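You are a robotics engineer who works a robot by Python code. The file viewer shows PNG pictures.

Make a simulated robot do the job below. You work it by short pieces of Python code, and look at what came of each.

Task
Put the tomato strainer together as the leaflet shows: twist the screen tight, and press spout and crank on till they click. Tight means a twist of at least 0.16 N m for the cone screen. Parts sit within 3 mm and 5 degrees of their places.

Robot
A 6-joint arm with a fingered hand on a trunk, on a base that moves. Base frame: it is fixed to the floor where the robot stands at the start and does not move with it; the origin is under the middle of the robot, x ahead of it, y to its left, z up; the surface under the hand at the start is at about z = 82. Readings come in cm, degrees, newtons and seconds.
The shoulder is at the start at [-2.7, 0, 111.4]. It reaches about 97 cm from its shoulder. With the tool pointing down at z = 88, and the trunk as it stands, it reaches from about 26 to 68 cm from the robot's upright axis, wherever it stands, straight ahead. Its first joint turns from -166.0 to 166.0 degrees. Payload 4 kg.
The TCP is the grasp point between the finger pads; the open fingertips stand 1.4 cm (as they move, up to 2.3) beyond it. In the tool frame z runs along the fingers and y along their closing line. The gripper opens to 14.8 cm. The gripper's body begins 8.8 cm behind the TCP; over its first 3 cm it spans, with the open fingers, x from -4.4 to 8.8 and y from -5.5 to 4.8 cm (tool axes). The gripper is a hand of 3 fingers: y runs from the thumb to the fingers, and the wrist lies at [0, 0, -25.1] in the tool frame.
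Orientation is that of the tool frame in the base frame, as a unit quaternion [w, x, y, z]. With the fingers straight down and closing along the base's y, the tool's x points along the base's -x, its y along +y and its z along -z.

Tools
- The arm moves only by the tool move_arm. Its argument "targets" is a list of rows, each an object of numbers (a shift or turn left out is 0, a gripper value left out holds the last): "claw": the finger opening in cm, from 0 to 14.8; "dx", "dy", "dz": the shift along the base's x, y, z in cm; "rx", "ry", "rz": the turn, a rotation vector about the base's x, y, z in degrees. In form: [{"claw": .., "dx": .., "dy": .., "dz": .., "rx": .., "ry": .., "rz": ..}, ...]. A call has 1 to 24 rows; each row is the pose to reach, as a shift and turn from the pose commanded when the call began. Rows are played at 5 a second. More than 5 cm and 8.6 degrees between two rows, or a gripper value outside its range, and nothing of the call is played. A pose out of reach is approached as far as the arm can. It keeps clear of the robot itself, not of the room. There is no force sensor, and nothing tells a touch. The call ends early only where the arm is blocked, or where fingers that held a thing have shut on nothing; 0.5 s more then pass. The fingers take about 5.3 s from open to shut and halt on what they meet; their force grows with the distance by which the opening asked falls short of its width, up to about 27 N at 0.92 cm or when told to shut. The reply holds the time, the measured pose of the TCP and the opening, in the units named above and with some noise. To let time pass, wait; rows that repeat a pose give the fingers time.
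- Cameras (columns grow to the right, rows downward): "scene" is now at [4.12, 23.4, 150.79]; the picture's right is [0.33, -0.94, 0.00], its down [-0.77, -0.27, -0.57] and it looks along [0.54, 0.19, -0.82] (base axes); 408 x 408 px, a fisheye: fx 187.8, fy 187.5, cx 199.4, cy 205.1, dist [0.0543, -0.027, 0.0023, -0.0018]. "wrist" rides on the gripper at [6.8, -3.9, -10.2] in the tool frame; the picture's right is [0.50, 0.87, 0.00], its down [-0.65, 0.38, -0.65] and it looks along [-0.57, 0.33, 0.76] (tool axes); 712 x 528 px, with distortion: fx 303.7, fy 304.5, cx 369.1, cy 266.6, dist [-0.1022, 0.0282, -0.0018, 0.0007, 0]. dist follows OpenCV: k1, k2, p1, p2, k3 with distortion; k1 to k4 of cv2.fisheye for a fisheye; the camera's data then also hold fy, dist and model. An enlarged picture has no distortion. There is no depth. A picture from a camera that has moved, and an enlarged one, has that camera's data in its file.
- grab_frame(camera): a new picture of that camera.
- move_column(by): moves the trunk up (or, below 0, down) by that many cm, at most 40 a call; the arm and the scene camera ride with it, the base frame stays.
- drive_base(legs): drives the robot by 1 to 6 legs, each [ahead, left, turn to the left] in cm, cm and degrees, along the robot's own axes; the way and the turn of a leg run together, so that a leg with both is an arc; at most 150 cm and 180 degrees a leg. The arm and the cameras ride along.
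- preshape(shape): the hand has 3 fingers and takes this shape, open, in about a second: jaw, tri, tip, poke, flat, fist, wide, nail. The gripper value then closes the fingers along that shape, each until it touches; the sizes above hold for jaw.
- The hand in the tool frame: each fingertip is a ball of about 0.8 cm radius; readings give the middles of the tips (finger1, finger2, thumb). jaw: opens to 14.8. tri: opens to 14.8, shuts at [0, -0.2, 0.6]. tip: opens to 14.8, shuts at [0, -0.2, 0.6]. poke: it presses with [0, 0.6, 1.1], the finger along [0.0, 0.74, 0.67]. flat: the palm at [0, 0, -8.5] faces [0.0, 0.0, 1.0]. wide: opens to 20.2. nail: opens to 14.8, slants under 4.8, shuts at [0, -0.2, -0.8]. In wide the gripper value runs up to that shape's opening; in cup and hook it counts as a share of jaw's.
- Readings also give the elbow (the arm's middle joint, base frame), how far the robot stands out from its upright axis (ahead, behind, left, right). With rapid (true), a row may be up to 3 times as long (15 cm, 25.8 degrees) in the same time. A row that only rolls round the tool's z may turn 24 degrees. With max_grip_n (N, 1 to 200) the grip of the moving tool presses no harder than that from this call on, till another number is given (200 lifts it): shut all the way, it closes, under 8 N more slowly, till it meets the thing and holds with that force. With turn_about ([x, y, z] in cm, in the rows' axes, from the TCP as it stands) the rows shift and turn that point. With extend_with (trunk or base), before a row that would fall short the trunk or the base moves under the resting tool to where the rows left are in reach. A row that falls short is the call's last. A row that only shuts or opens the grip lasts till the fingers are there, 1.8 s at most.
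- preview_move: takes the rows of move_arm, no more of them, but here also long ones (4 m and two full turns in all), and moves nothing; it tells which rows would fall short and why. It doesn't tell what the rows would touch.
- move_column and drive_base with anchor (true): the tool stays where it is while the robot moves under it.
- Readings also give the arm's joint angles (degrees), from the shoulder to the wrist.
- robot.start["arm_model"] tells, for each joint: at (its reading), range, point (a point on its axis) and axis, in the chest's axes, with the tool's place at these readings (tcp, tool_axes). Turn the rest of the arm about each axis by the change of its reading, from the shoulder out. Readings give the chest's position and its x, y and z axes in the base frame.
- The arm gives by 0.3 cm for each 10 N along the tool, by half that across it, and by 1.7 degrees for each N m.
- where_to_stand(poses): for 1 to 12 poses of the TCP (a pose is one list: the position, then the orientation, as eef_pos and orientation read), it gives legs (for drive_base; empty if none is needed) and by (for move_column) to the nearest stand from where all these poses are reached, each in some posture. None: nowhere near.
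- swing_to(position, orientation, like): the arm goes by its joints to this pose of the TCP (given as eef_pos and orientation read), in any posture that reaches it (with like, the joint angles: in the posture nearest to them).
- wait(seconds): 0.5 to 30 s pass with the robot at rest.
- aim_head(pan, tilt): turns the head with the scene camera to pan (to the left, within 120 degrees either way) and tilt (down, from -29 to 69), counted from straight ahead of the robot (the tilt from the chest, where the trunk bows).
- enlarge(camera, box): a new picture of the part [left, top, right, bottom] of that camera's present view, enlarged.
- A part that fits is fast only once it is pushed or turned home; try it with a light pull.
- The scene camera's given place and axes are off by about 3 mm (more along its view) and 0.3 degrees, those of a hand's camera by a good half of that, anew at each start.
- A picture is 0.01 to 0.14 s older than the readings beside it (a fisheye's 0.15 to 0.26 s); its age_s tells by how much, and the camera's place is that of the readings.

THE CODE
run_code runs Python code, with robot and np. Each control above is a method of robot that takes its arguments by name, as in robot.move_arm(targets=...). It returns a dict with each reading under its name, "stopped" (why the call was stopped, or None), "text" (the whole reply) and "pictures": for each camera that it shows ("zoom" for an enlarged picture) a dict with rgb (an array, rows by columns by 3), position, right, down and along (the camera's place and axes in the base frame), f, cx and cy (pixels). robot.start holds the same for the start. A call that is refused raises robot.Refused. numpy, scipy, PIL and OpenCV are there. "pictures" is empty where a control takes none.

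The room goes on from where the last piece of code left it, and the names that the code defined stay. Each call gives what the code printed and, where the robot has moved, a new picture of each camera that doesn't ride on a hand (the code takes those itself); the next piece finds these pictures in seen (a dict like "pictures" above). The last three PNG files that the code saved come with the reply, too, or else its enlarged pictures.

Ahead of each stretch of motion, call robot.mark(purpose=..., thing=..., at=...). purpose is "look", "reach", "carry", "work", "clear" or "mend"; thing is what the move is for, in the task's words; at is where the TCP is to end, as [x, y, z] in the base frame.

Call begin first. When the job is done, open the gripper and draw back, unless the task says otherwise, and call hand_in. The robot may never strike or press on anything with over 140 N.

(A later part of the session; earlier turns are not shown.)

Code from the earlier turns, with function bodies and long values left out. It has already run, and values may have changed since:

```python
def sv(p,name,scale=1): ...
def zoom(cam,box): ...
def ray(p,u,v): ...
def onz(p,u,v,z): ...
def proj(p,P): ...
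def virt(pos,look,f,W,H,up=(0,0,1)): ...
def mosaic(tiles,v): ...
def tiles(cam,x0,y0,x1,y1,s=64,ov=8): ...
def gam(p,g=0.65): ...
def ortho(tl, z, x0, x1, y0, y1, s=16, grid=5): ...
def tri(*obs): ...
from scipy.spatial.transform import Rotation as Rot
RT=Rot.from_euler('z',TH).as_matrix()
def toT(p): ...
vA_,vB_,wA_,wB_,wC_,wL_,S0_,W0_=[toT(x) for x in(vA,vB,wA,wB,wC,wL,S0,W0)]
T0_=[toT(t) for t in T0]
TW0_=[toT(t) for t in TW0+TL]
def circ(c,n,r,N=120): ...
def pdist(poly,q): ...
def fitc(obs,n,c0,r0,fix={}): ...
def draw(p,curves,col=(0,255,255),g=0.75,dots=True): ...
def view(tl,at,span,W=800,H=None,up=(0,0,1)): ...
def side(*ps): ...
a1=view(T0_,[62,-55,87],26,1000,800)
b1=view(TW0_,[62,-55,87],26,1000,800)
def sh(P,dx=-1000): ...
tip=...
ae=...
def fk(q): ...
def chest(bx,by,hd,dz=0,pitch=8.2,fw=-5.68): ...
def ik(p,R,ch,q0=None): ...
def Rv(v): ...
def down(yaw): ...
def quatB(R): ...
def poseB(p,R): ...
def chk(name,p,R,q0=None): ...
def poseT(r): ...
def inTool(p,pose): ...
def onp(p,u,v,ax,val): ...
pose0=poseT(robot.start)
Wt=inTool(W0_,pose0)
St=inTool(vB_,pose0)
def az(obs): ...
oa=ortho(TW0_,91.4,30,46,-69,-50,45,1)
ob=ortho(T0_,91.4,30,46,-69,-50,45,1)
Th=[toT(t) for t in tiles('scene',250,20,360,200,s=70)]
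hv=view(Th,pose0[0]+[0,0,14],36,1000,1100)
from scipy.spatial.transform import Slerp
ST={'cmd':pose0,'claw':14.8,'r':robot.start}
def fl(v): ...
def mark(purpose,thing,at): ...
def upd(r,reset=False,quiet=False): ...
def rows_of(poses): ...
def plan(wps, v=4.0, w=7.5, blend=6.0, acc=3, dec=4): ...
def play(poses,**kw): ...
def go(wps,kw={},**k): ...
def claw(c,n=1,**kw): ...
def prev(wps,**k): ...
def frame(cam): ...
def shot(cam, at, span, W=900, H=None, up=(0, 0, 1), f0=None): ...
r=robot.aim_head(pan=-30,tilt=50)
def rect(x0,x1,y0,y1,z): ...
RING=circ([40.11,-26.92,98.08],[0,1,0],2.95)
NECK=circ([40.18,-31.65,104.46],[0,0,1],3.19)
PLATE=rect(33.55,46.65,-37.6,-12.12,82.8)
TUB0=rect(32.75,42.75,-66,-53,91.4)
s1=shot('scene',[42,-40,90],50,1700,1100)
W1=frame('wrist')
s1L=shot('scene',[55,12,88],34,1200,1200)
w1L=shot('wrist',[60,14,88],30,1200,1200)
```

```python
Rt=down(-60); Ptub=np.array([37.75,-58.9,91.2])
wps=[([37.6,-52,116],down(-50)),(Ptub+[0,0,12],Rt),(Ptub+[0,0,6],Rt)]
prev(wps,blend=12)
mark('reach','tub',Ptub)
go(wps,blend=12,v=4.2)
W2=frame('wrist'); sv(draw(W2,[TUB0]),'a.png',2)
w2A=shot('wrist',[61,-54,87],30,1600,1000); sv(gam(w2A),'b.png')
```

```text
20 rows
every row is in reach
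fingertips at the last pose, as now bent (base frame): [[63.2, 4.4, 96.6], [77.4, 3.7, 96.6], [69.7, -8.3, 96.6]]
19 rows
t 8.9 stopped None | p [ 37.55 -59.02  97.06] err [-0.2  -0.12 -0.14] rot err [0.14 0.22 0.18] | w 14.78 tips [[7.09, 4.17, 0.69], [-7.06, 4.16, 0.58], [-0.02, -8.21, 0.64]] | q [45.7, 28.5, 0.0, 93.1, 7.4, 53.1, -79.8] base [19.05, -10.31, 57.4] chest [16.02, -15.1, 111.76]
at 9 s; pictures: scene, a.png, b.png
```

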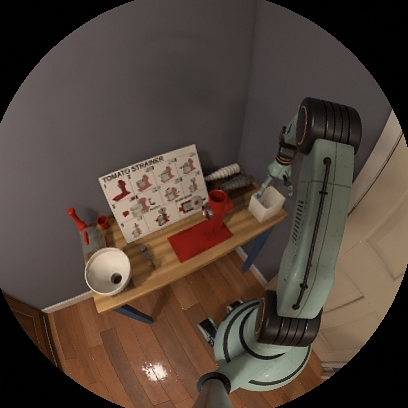

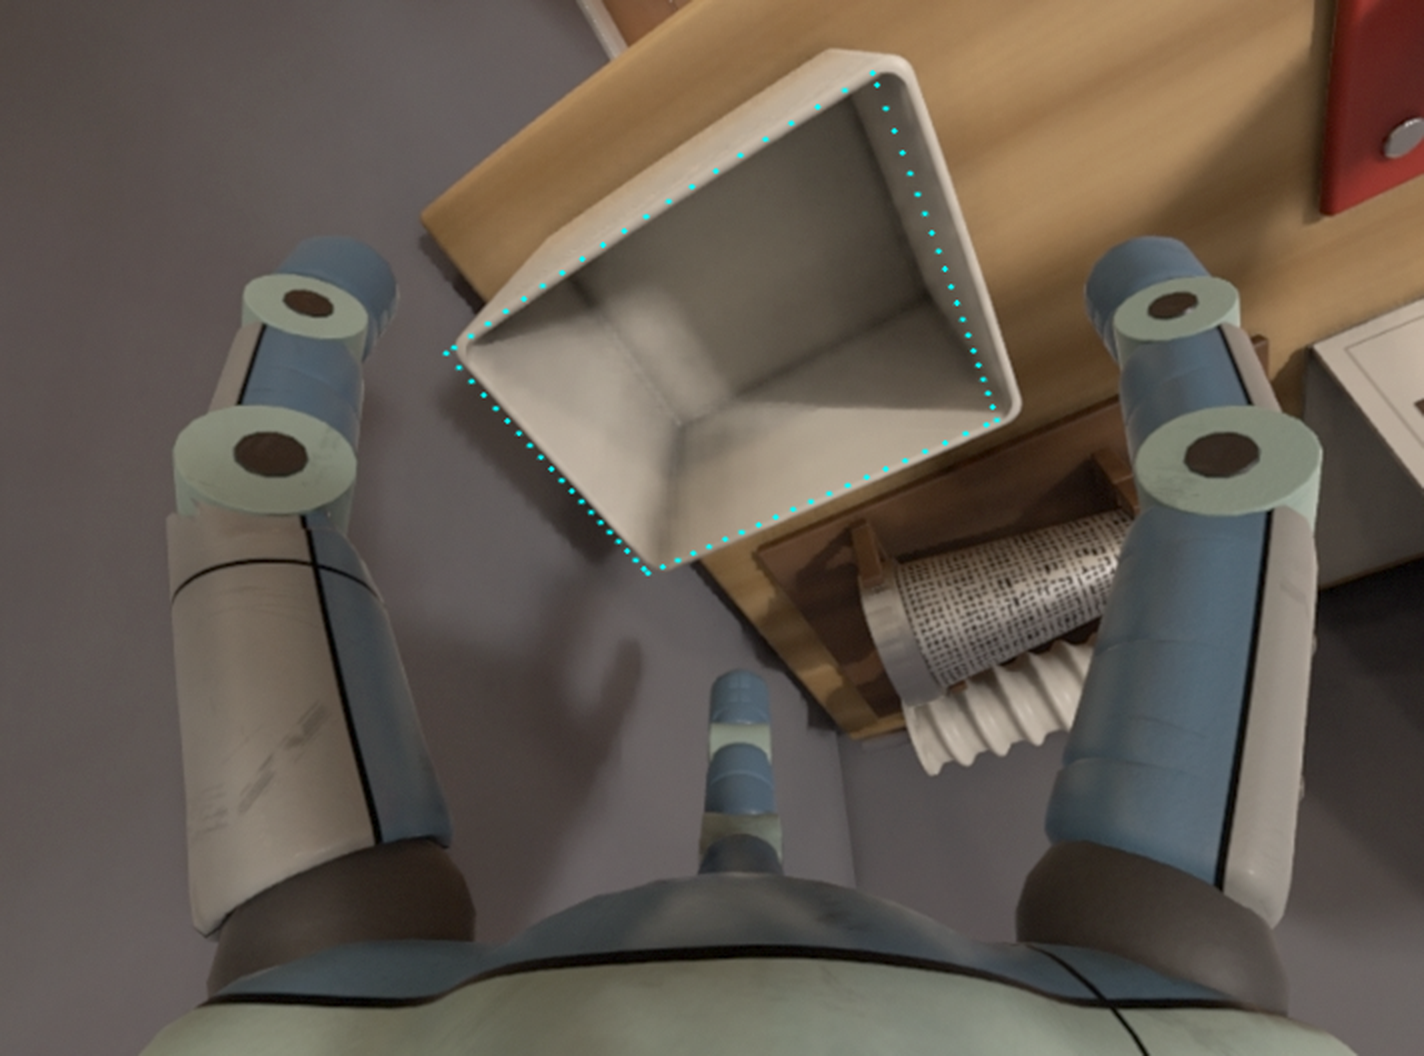

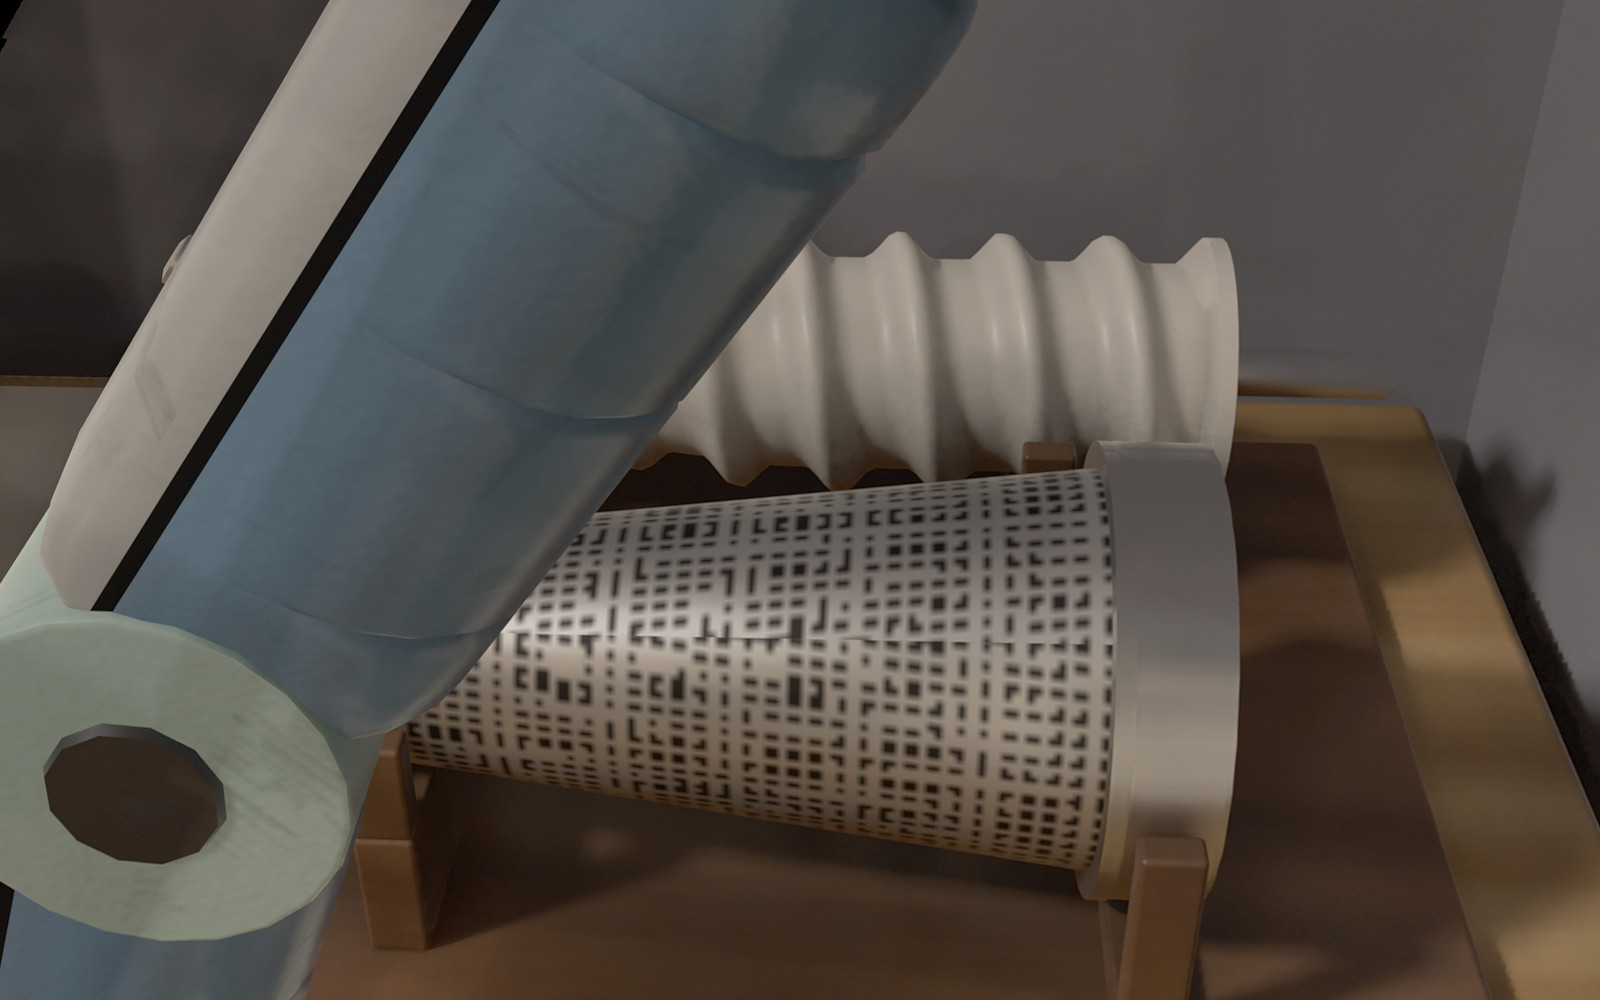

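```python
w2T=shot('wrist',[37.7,-59.3,91.5],22,1000,1000,up=(1,0,0))
oa=ortho(w2T['tiles'],91.9,30,46,-68,-51,36,1); ob=ortho(TW0_,91.9,30,46,-68,-51,36,1); oc=ortho(s1['tiles'],91.9,30,46,-68,-51,36,1); sv(side(oa,ob,oc),'a.png')
for i in range(4):
    f=frame('wrist'); g=inTool(f,ST['pose']); print(f['position'],g['position'],np.round(g['along'],4).tolist())
print([t['position'] for t in w2T['tiles']])
```

```text
[ 30.79 -55.28 107.49] [  6.67  -3.98 -10.4 ] [-0.5666, 0.3281, 0.7559]
[ 30.79 -55.28 107.49] [  6.67  -3.98 -10.4 ] [-0.5666, 0.3281, 0.7559]
[ 30.79 -55.28 107.49] [  6.67  -3.98 -10.4 ] [-0.5666, 0.3281, 0.7559]
[ 30.79 -55.28 107.49] [  6.67  -3.98 -10.4 ] [-0.5666, 0.3281, 0.7559]
[array([ 30.79, -55.28, 107.49]), array([ 30.79, -55.28, 107.49]), array([ 30.79, -55.28, 107.49]), array([ 30.79, -55.28, 107.49]), array([ 30.79, -55.28, 107.49]), array([ 30.79, -55.28, 107.49]), array([ 30.79, -55.28, 107.49]), array([ 30.79, -55.28, 107.49]), array([ 30.79, -55.28, 107.49])]
at 9 s; pictures: a.png
```

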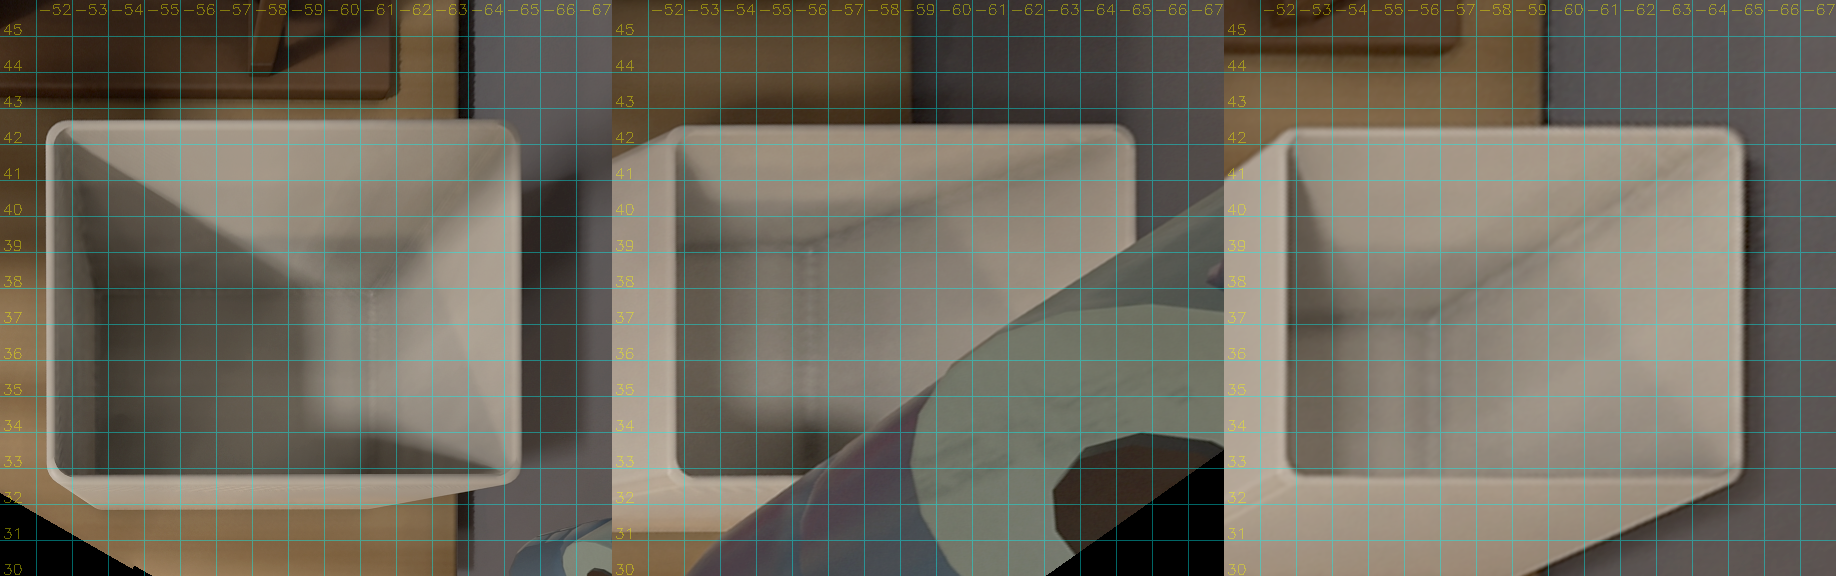

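```python
CT=[inTool(W0_,pose0),inTool(W1,w1L['pose']),inTool(W2,ST['pose'])]
for g in CT: print(g['position'],np.round(g['along'],4).tolist(),np.round(g['right'],4).tolist())
def sync():
    # best estimate of the tool's pose: reading and wrist camera's place together
    f=frame('wrist'); CT.append(inTool(f,ST['pose']))
    pc=np.mean([g['position'] for g in CT],0); Rc=Rot.from_matrix([np.stack([g['right'],g['down'],g['along']],1) for g in CT]).mean().as_matrix()
    R=Rot.from_matrix(np.stack([f['right'],f['down'],f['along']],1)@Rc.T).as_matrix(); p=f['position']-R@pc
    ST['pose']=(p,R); return f
def rebase(): ST['cmd']=ST['pose']
sync(); rebase()
Ptub=np.array([37.55,-58.25,91.6])
mark('reach','tub',Ptub)
go([(Ptub+[0,0,3],Rt,14.4),(Ptub,Rt,13.6)],v=2)
r=claw(10.5,2,max_grip_n=12)
W3=sync(); sv(gam(W3),'a.png',2)
```

```text
[  6.74  -4.   -10.34] [-0.5645, 0.328, 0.7574] [0.4999, 0.866, -0.0024]
[  6.85  -4.05 -10.3 ] [-0.5675, 0.3286, 0.7549] [0.4993, 0.8664, -0.0019]
[  6.67  -3.98 -10.4 ] [-0.5666, 0.3281, 0.7559] [0.4993, 0.8665, -0.0018]
6 rows
t 10.3 stopped None | p [ 37.78 -58.15  91.71] err [0.23 0.1  0.11] rot err [-0.04 -0.16 -0.16] | w 13.48 tips [[6.4, 3.79, 0.76], [-6.42, 3.71, 0.73], [-0.04, -7.5, 0.6]] | q [44.3, 32.2, 0.0, 97.0, 8.3, 45.1, -79.5] base [19.05, -10.31, 57.4] chest [16.02, -15.09, 111.76]
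t 11.7 stopped None | p [ 37.76 -58.17  91.71] err [0.21 0.08 0.11] rot err [-0.04 -0.16 -0.16] | w 10.96 tips [[5.14, 2.91, 0.69], [-5.34, 3.15, 0.59], [0.01, -6.53, 0.77]] | q [44.3, 32.2, 0.0, 96.9, 8.3, 45.2, -79.5] base [19.05, -10.31, 57.4] chest [16.02, -15.1, 111.75]
at 12 s; pictures: scene, a.png
```

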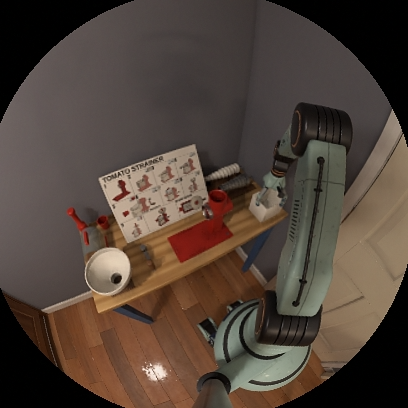

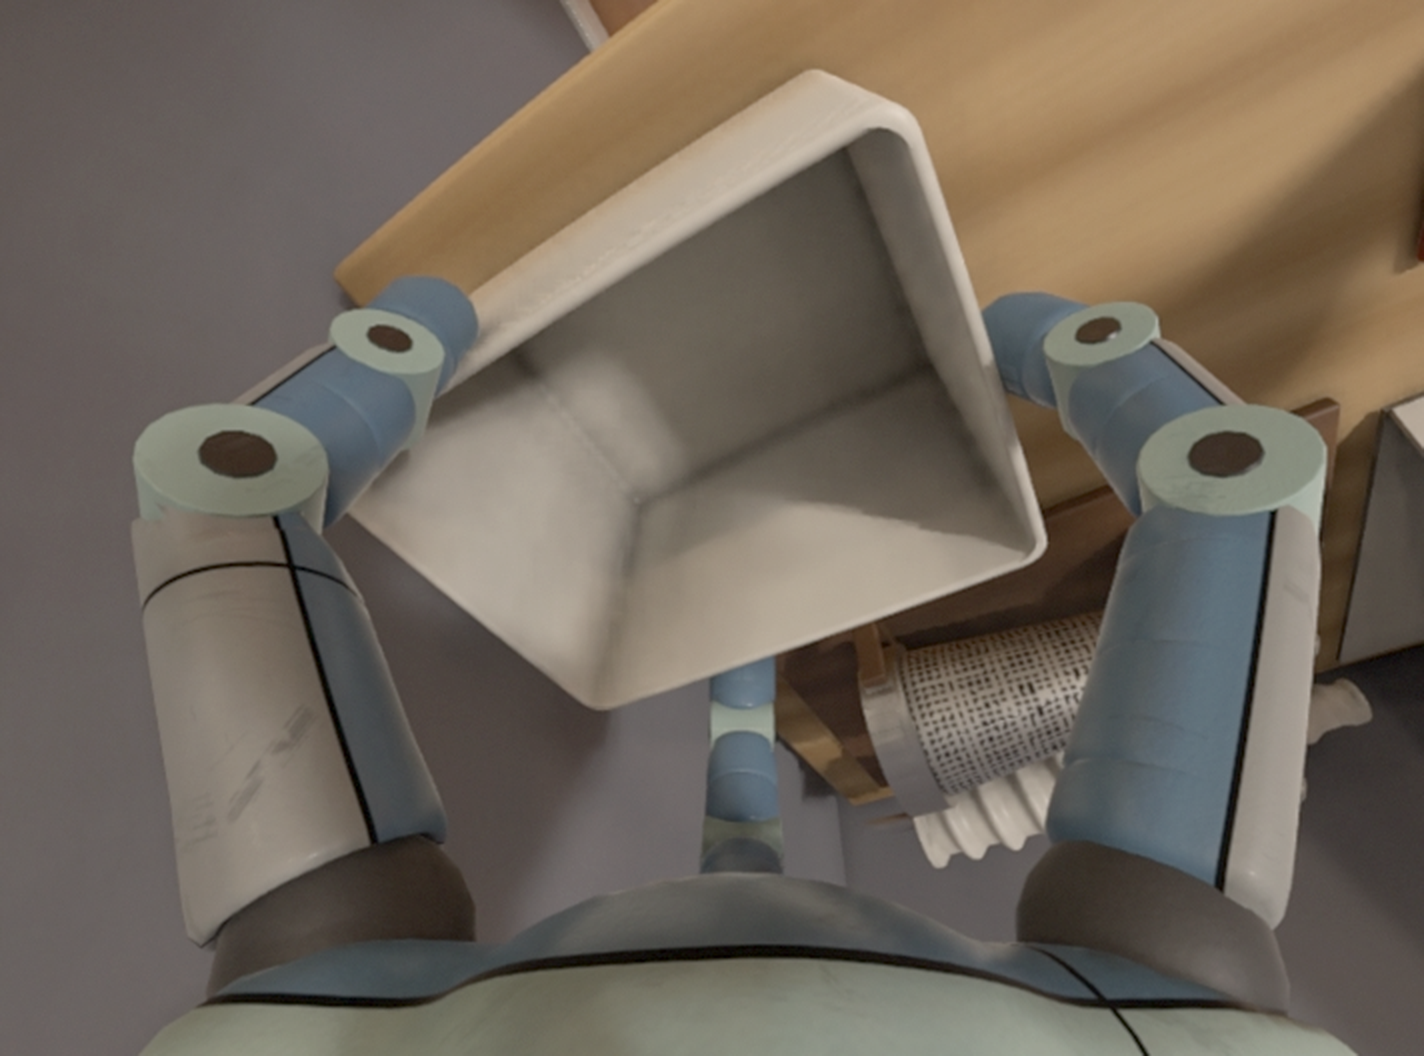

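```python
rebase()
w3T=shot('wrist',[37.7,-59.3,91.5],22,1000,1000,up=(1,0,0)); w3A=shot('wrist',[61,-52,87],34,1600,900); pose3=ST['pose']
oa=ortho(w3T['tiles'],92.0,30,46,-68,-51,50,1)
Pt=np.array([40.25,-19.2,92.5]); p=ST['cmd'][0]
mark('carry','tub',Pt)
ps=plan([(p+[0,0,20],Rt),([38.5,-47,118],Rt),([40.2,-17,118],Rt),(Pt+[0,1.0,12],Rt),(Pt+[0,0.5,3.0],Rt)],v=4.6,blend=6,acc=3,dec=4)
ps=[(a,b,0.) for a,b,c in ps]; print(len(ps)); print(np.array([a for a,b,c in ps]))
sv(oa,'a.png'); sv(gam(w3A),'b.png')
```

```text
21
[[ 37.68 -58.08  93.04]
 [ 37.68 -58.08  95.98]
 [ 37.68 -58.08 100.39]
 [ 37.68 -58.08 104.8 ]
 [ 37.72 -57.52 109.16]
 [ 37.89 -55.19 112.85]
 [ 38.16 -51.57 115.33]
 [ 38.44 -47.52 117.04]
 [ 38.71 -43.21 117.89]
 [ 38.96 -38.81 118.  ]
 [ 39.21 -34.41 118.  ]
 [ 39.46 -30.   118.  ]
 [ 39.71 -25.6  118.  ]
 [ 39.96 -21.2  117.84]
 [ 40.17 -17.87 115.26]
 [ 40.23 -17.63 110.9 ]
 [ 40.24 -18.   106.51]
 [ 40.25 -18.32 102.11]
 [ 40.25 -18.52  98.8 ]
 [ 40.25 -18.64  96.6 ]
 [ 40.25 -18.7   95.5 ]]
at 12 s; pictures: a.png, b.png
```

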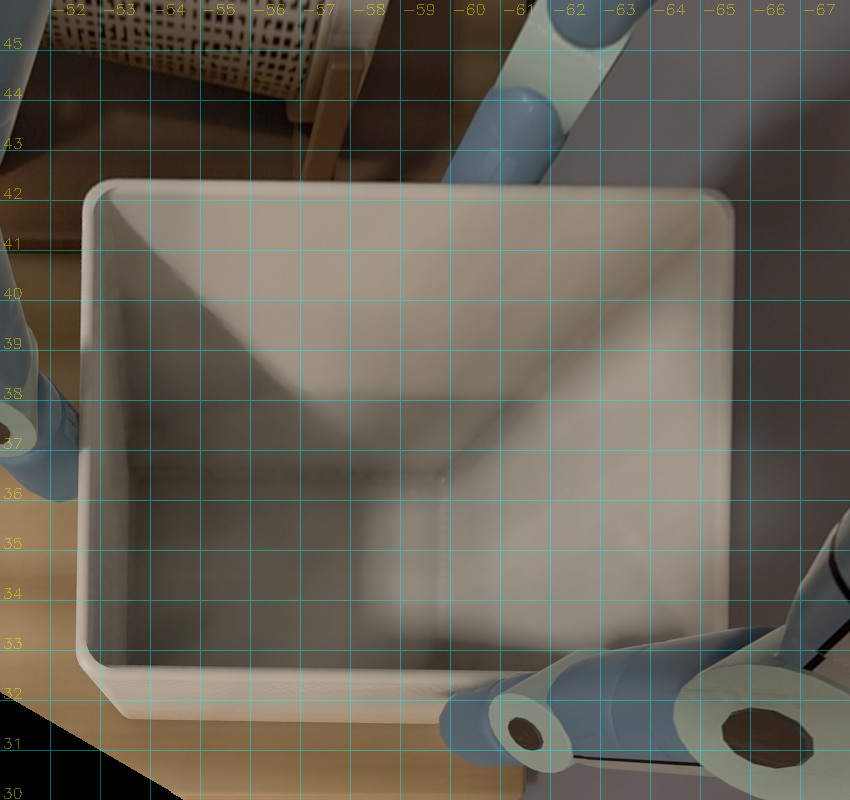

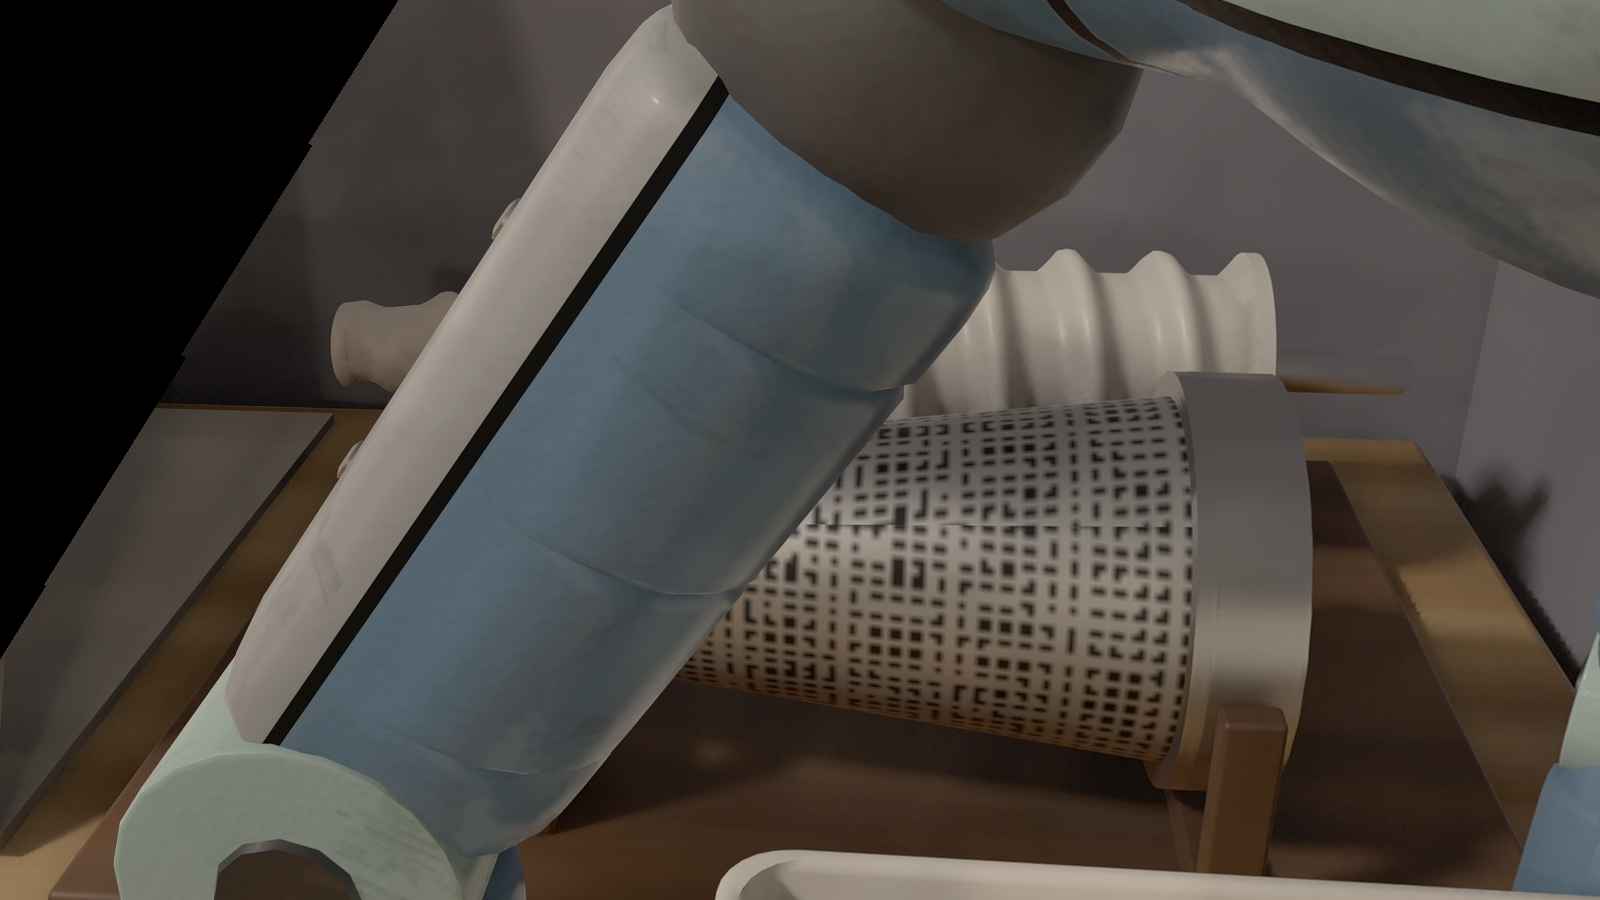

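```python
Pt=np.array([40.5,-19.08,92.4]); Rt2=Rv([0,0,0.9])@ST['cmd'][1]
mark('carry','tub',Pt)
ps=plan([(p+[0,0,20],None),([38.5,-47,118],Rt2),([40.4,-16,118],Rt2),(Pt+[0,1.6,12],Rt2),(Pt+[0,0.8,2.2],Rt2)],v=4.3,blend=6,acc=4,dec=4)
ps=[(a,b,0.) for a,b,c in ps]; print(len(ps))
play(ps,max_grip_n=12)
W4=sync(); sv(draw(W4,[RING,NECK,PLATE]),'a.png',2)
w4T=shot('wrist',[40,-21,94],26,1100,1100,up=(1,0,0))
s4=shot('scene',[40,-21,90],26,1100,1100); sv(draw(s4,[RING,PLATE]),'b.png')
zt=ST['pose'][0][2]-pose3[0][2]+92.0; print(ST['pose'][0],zt)
sv(ortho(w4T['tiles'],zt,32,48,-29,-11,50,1),'c.png')
```

```text
23
t 16.7 stopped None | p [ 40.49 -18.18  94.68] err [-0.01  0.1   0.08] rot err [ 0.09 -0.2  -0.24] | w 10.9 tips [[5.14, 2.91, 0.72], [-5.33, 3.07, 0.6], [0.01, -6.63, 0.71]] | q [-4.7, 13.6, 0.0, 120.4, -1.3, 37.6, -24.8] base [19.05, -10.31, 57.4] chest [16.02, -15.09, 111.76]
[ 40.48 -18.25  94.62] 95.05328386797663
at 17 s; pictures: scene, a.png, b.png, c.png
```

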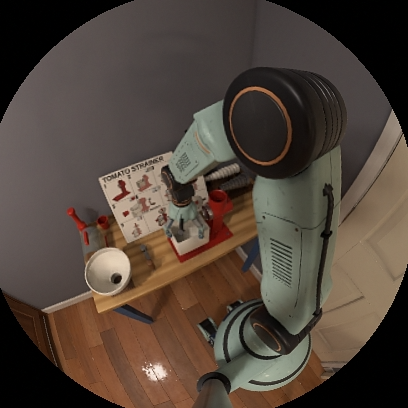

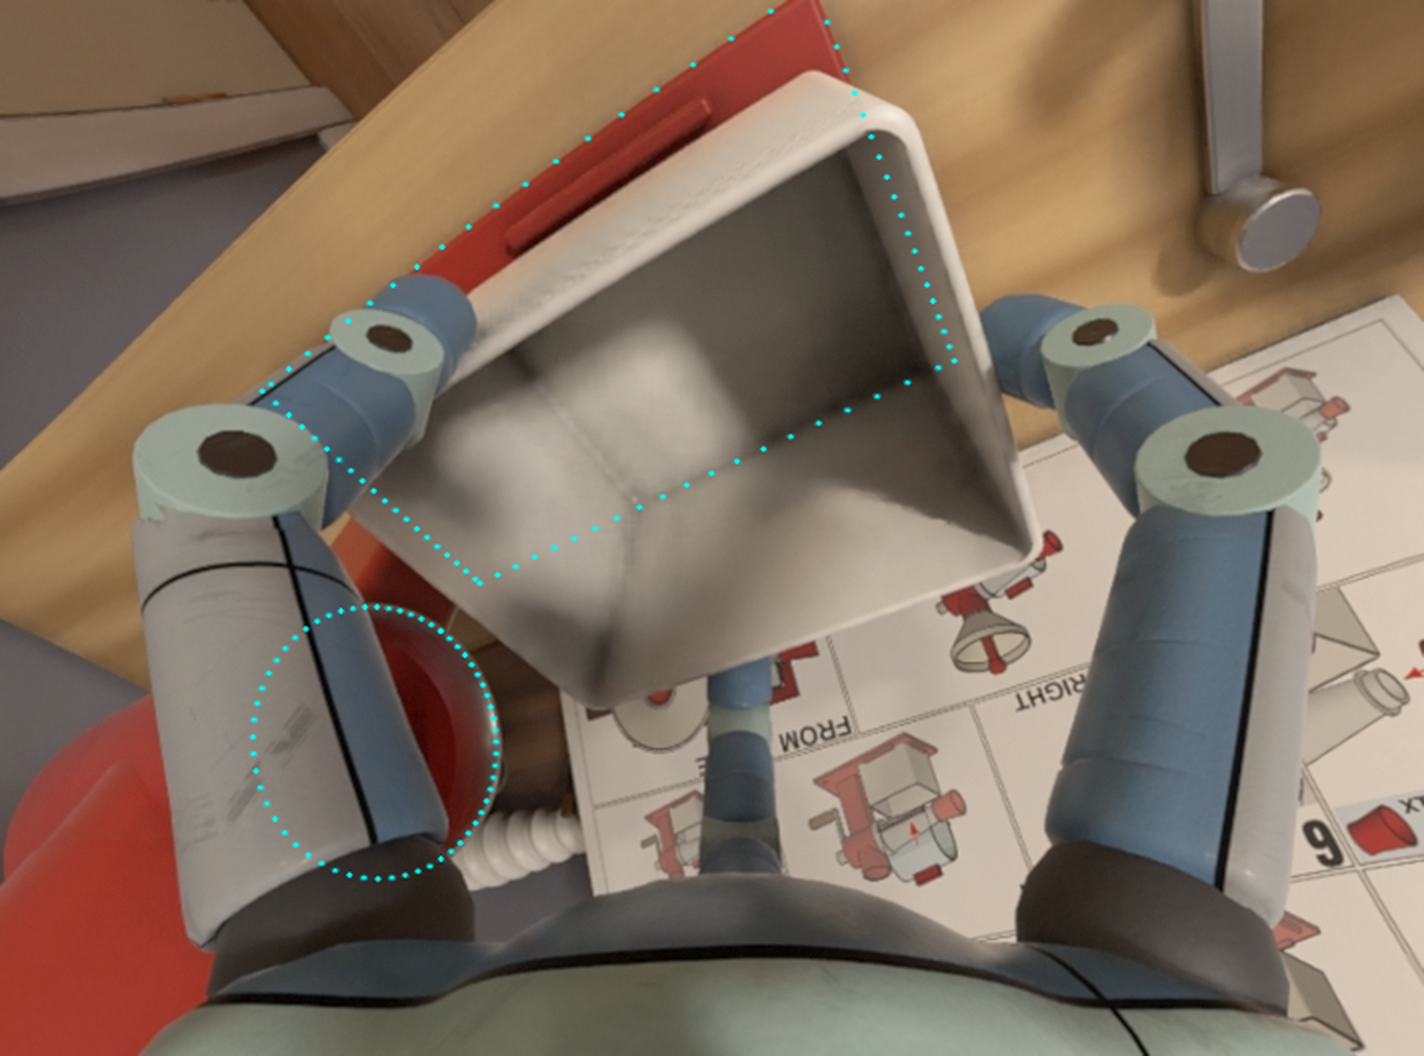

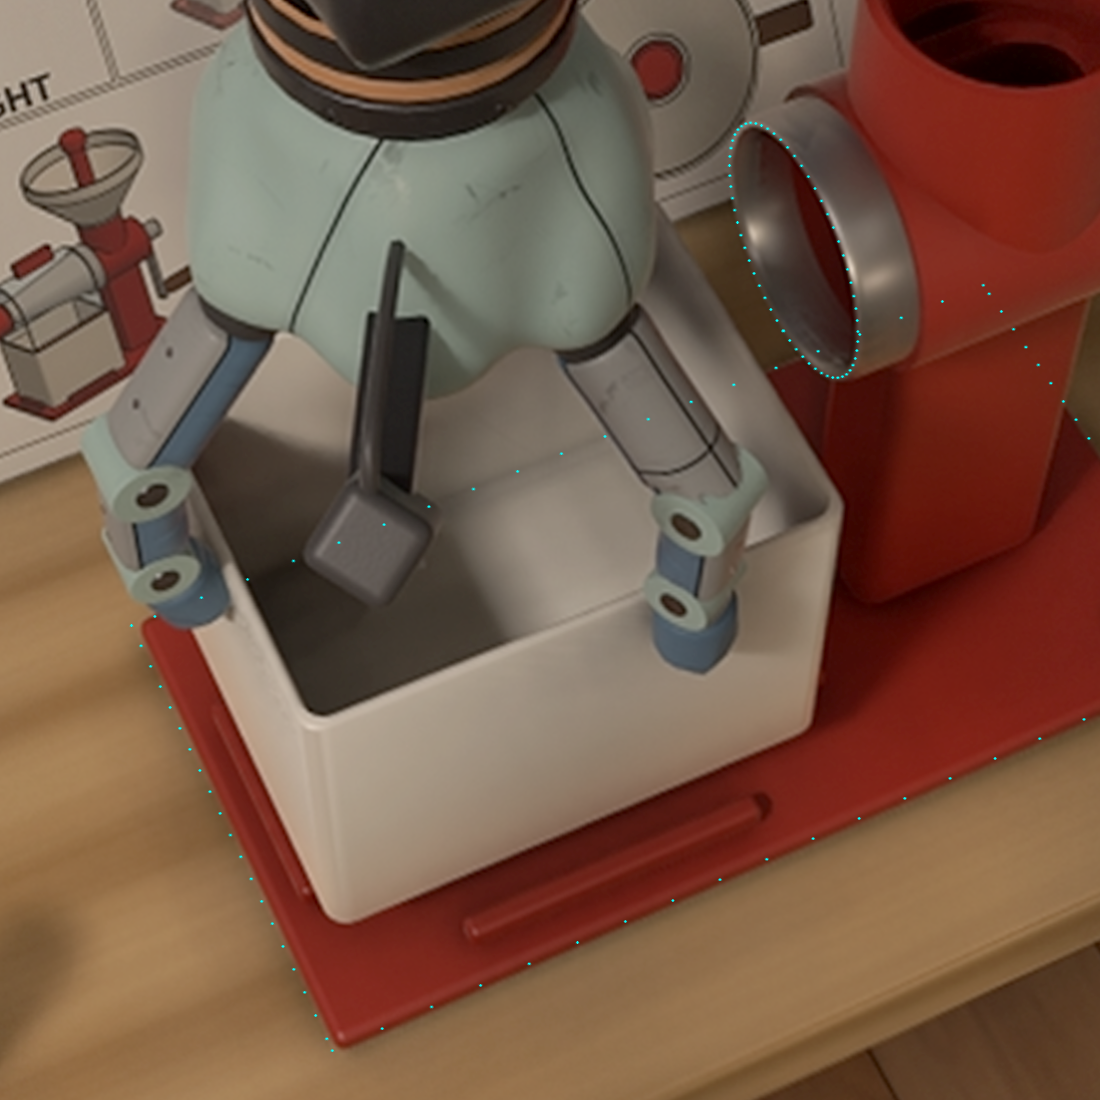

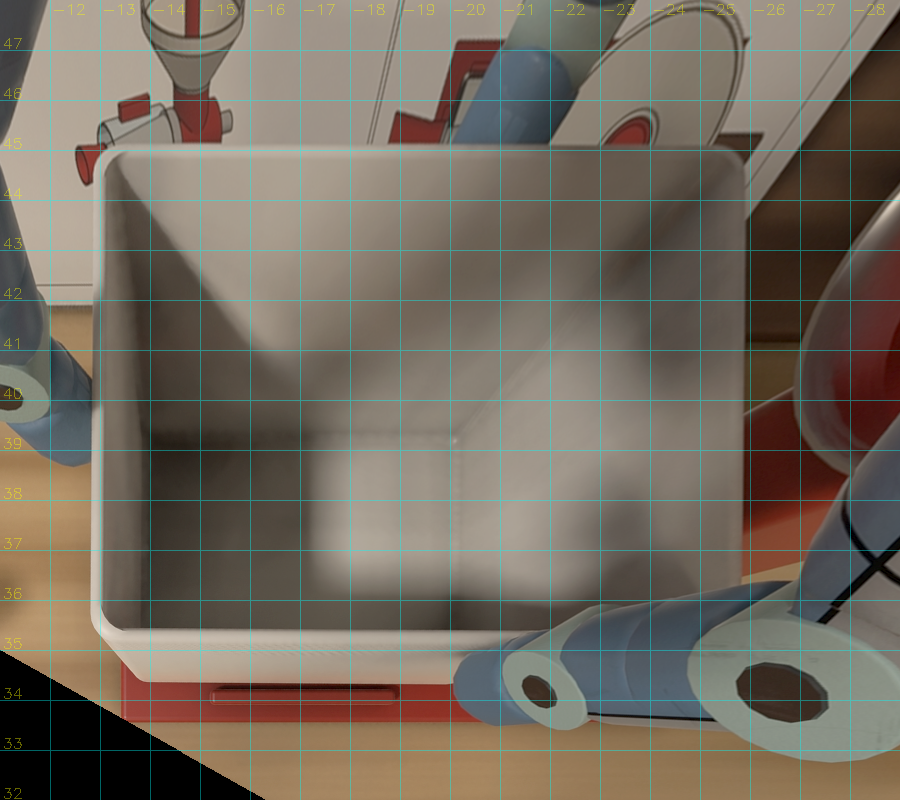

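```python
sv(side(ortho(w4T['tiles'],83.35,32,38,-29,-11,50,1),ortho(s4['tiles'],83.35,32,38,-29,-11,50,1)),'a.png')
sv(side(ortho(w4T['tiles'],85.05,32,38,-29,-11,50,1),ortho(s4['tiles'],85.05,32,38,-29,-11,50,1)),'b.png')
w4C=shot('wrist',[44,-1.4,83],12,900,900,up=(1,0,0)); w4L=shot('wrist',[57,-25,90],36,1200,1000); w4R=shot('wrist',[41,-27,98],9,700,900)
sv(side(gam(w4C),draw(w4R,[RING])),'c.png')
```

```text
at 17 s; pictures: a.png, b.png, c.png
```

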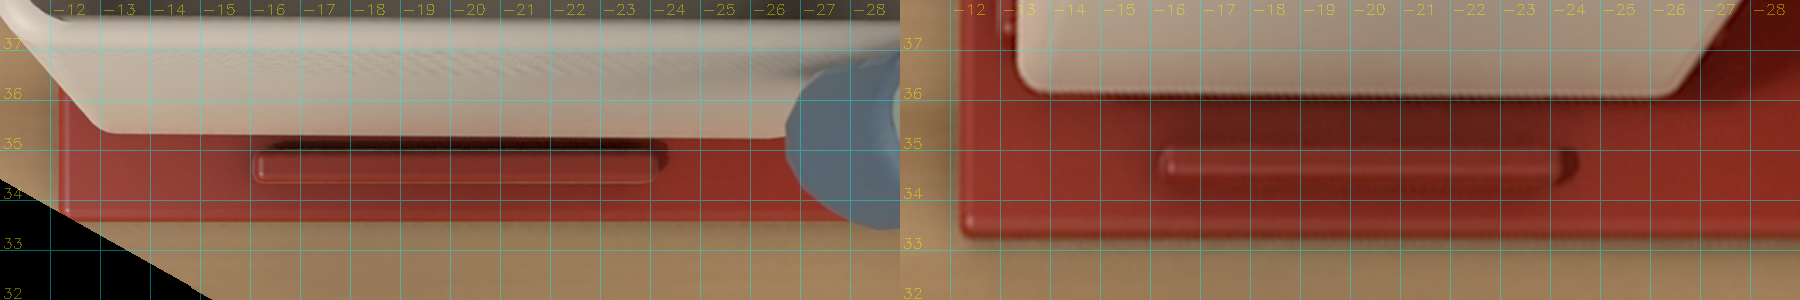

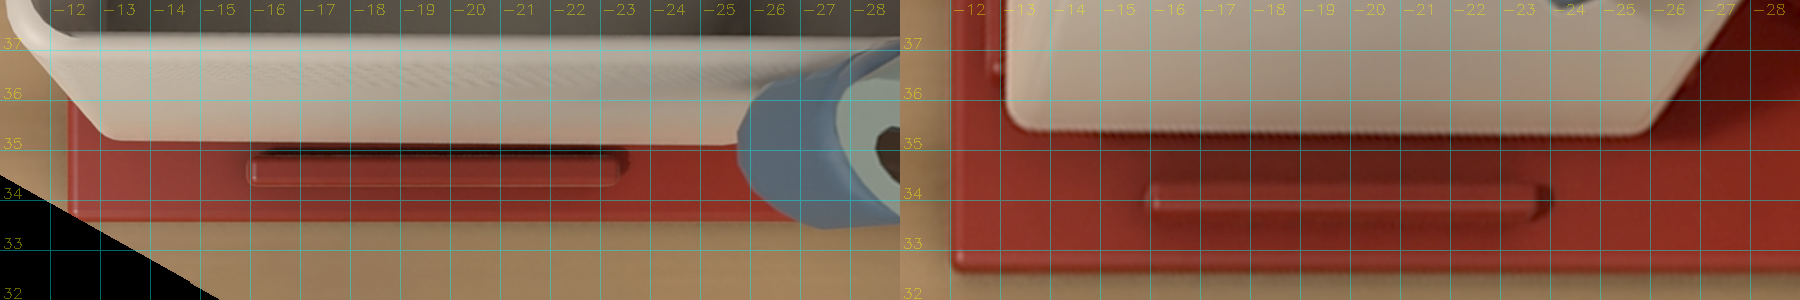

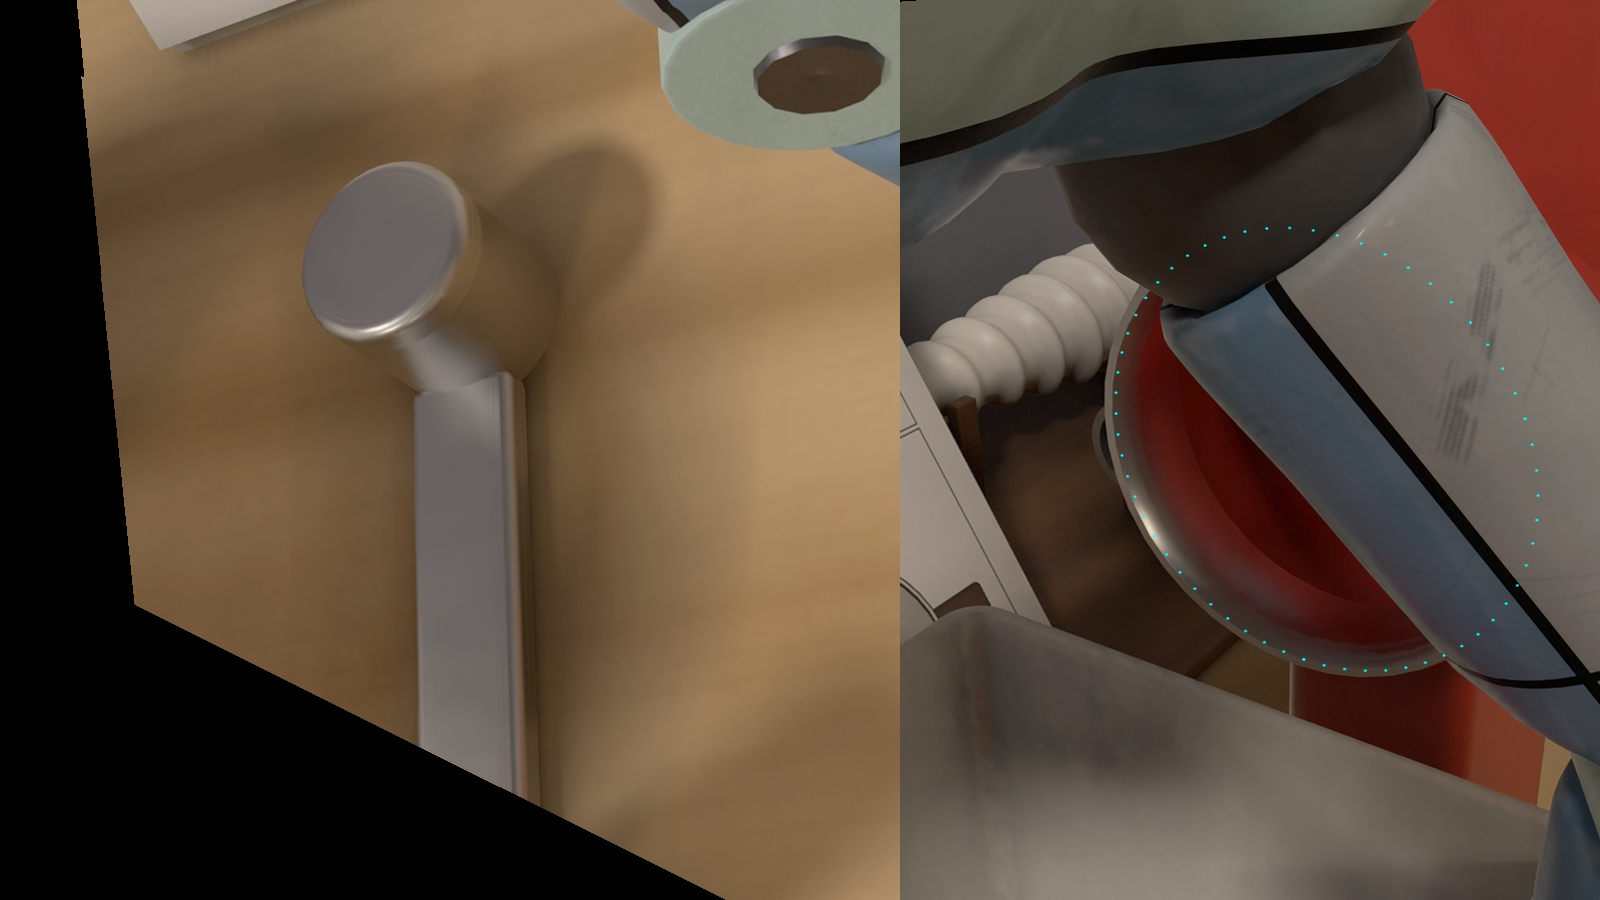

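```python
p,R=ST['cmd']; R=Rv([0,0,0.35])@R
mark('carry','tub',p+[0.03,-0.68,-2.25])
go([(p+[0.03,-0.68,-0.9],R),(p+[0.03,-0.68,-2.25],R)],v=0.7,blend=0.4,acc=2,dec=3)
W5=sync(); s5=shot('scene',[40,-21,88],22,1100,1100); sv(gam(s5),'a.png'); sv(gam(W5),'b.png',2)
```

```text
6 rows
t 18.2 stopped None | p [ 40.59 -19.17  92.45] err [ 0.06 -0.21  0.1 ] rot err [ 0.19 -0.14 -0.02] | w 10.92 tips [[5.12, 2.83, 0.61], [-5.41, 3.02, 0.6], [0.01, -6.63, 0.71]] | q [-3.4, 16.3, 0.0, 121.0, -0.9, 34.3, -26.8] base [19.05, -10.31, 57.4] chest [16.02, -15.09, 111.75]
at 18 s; pictures: scene, a.png, b.png
```

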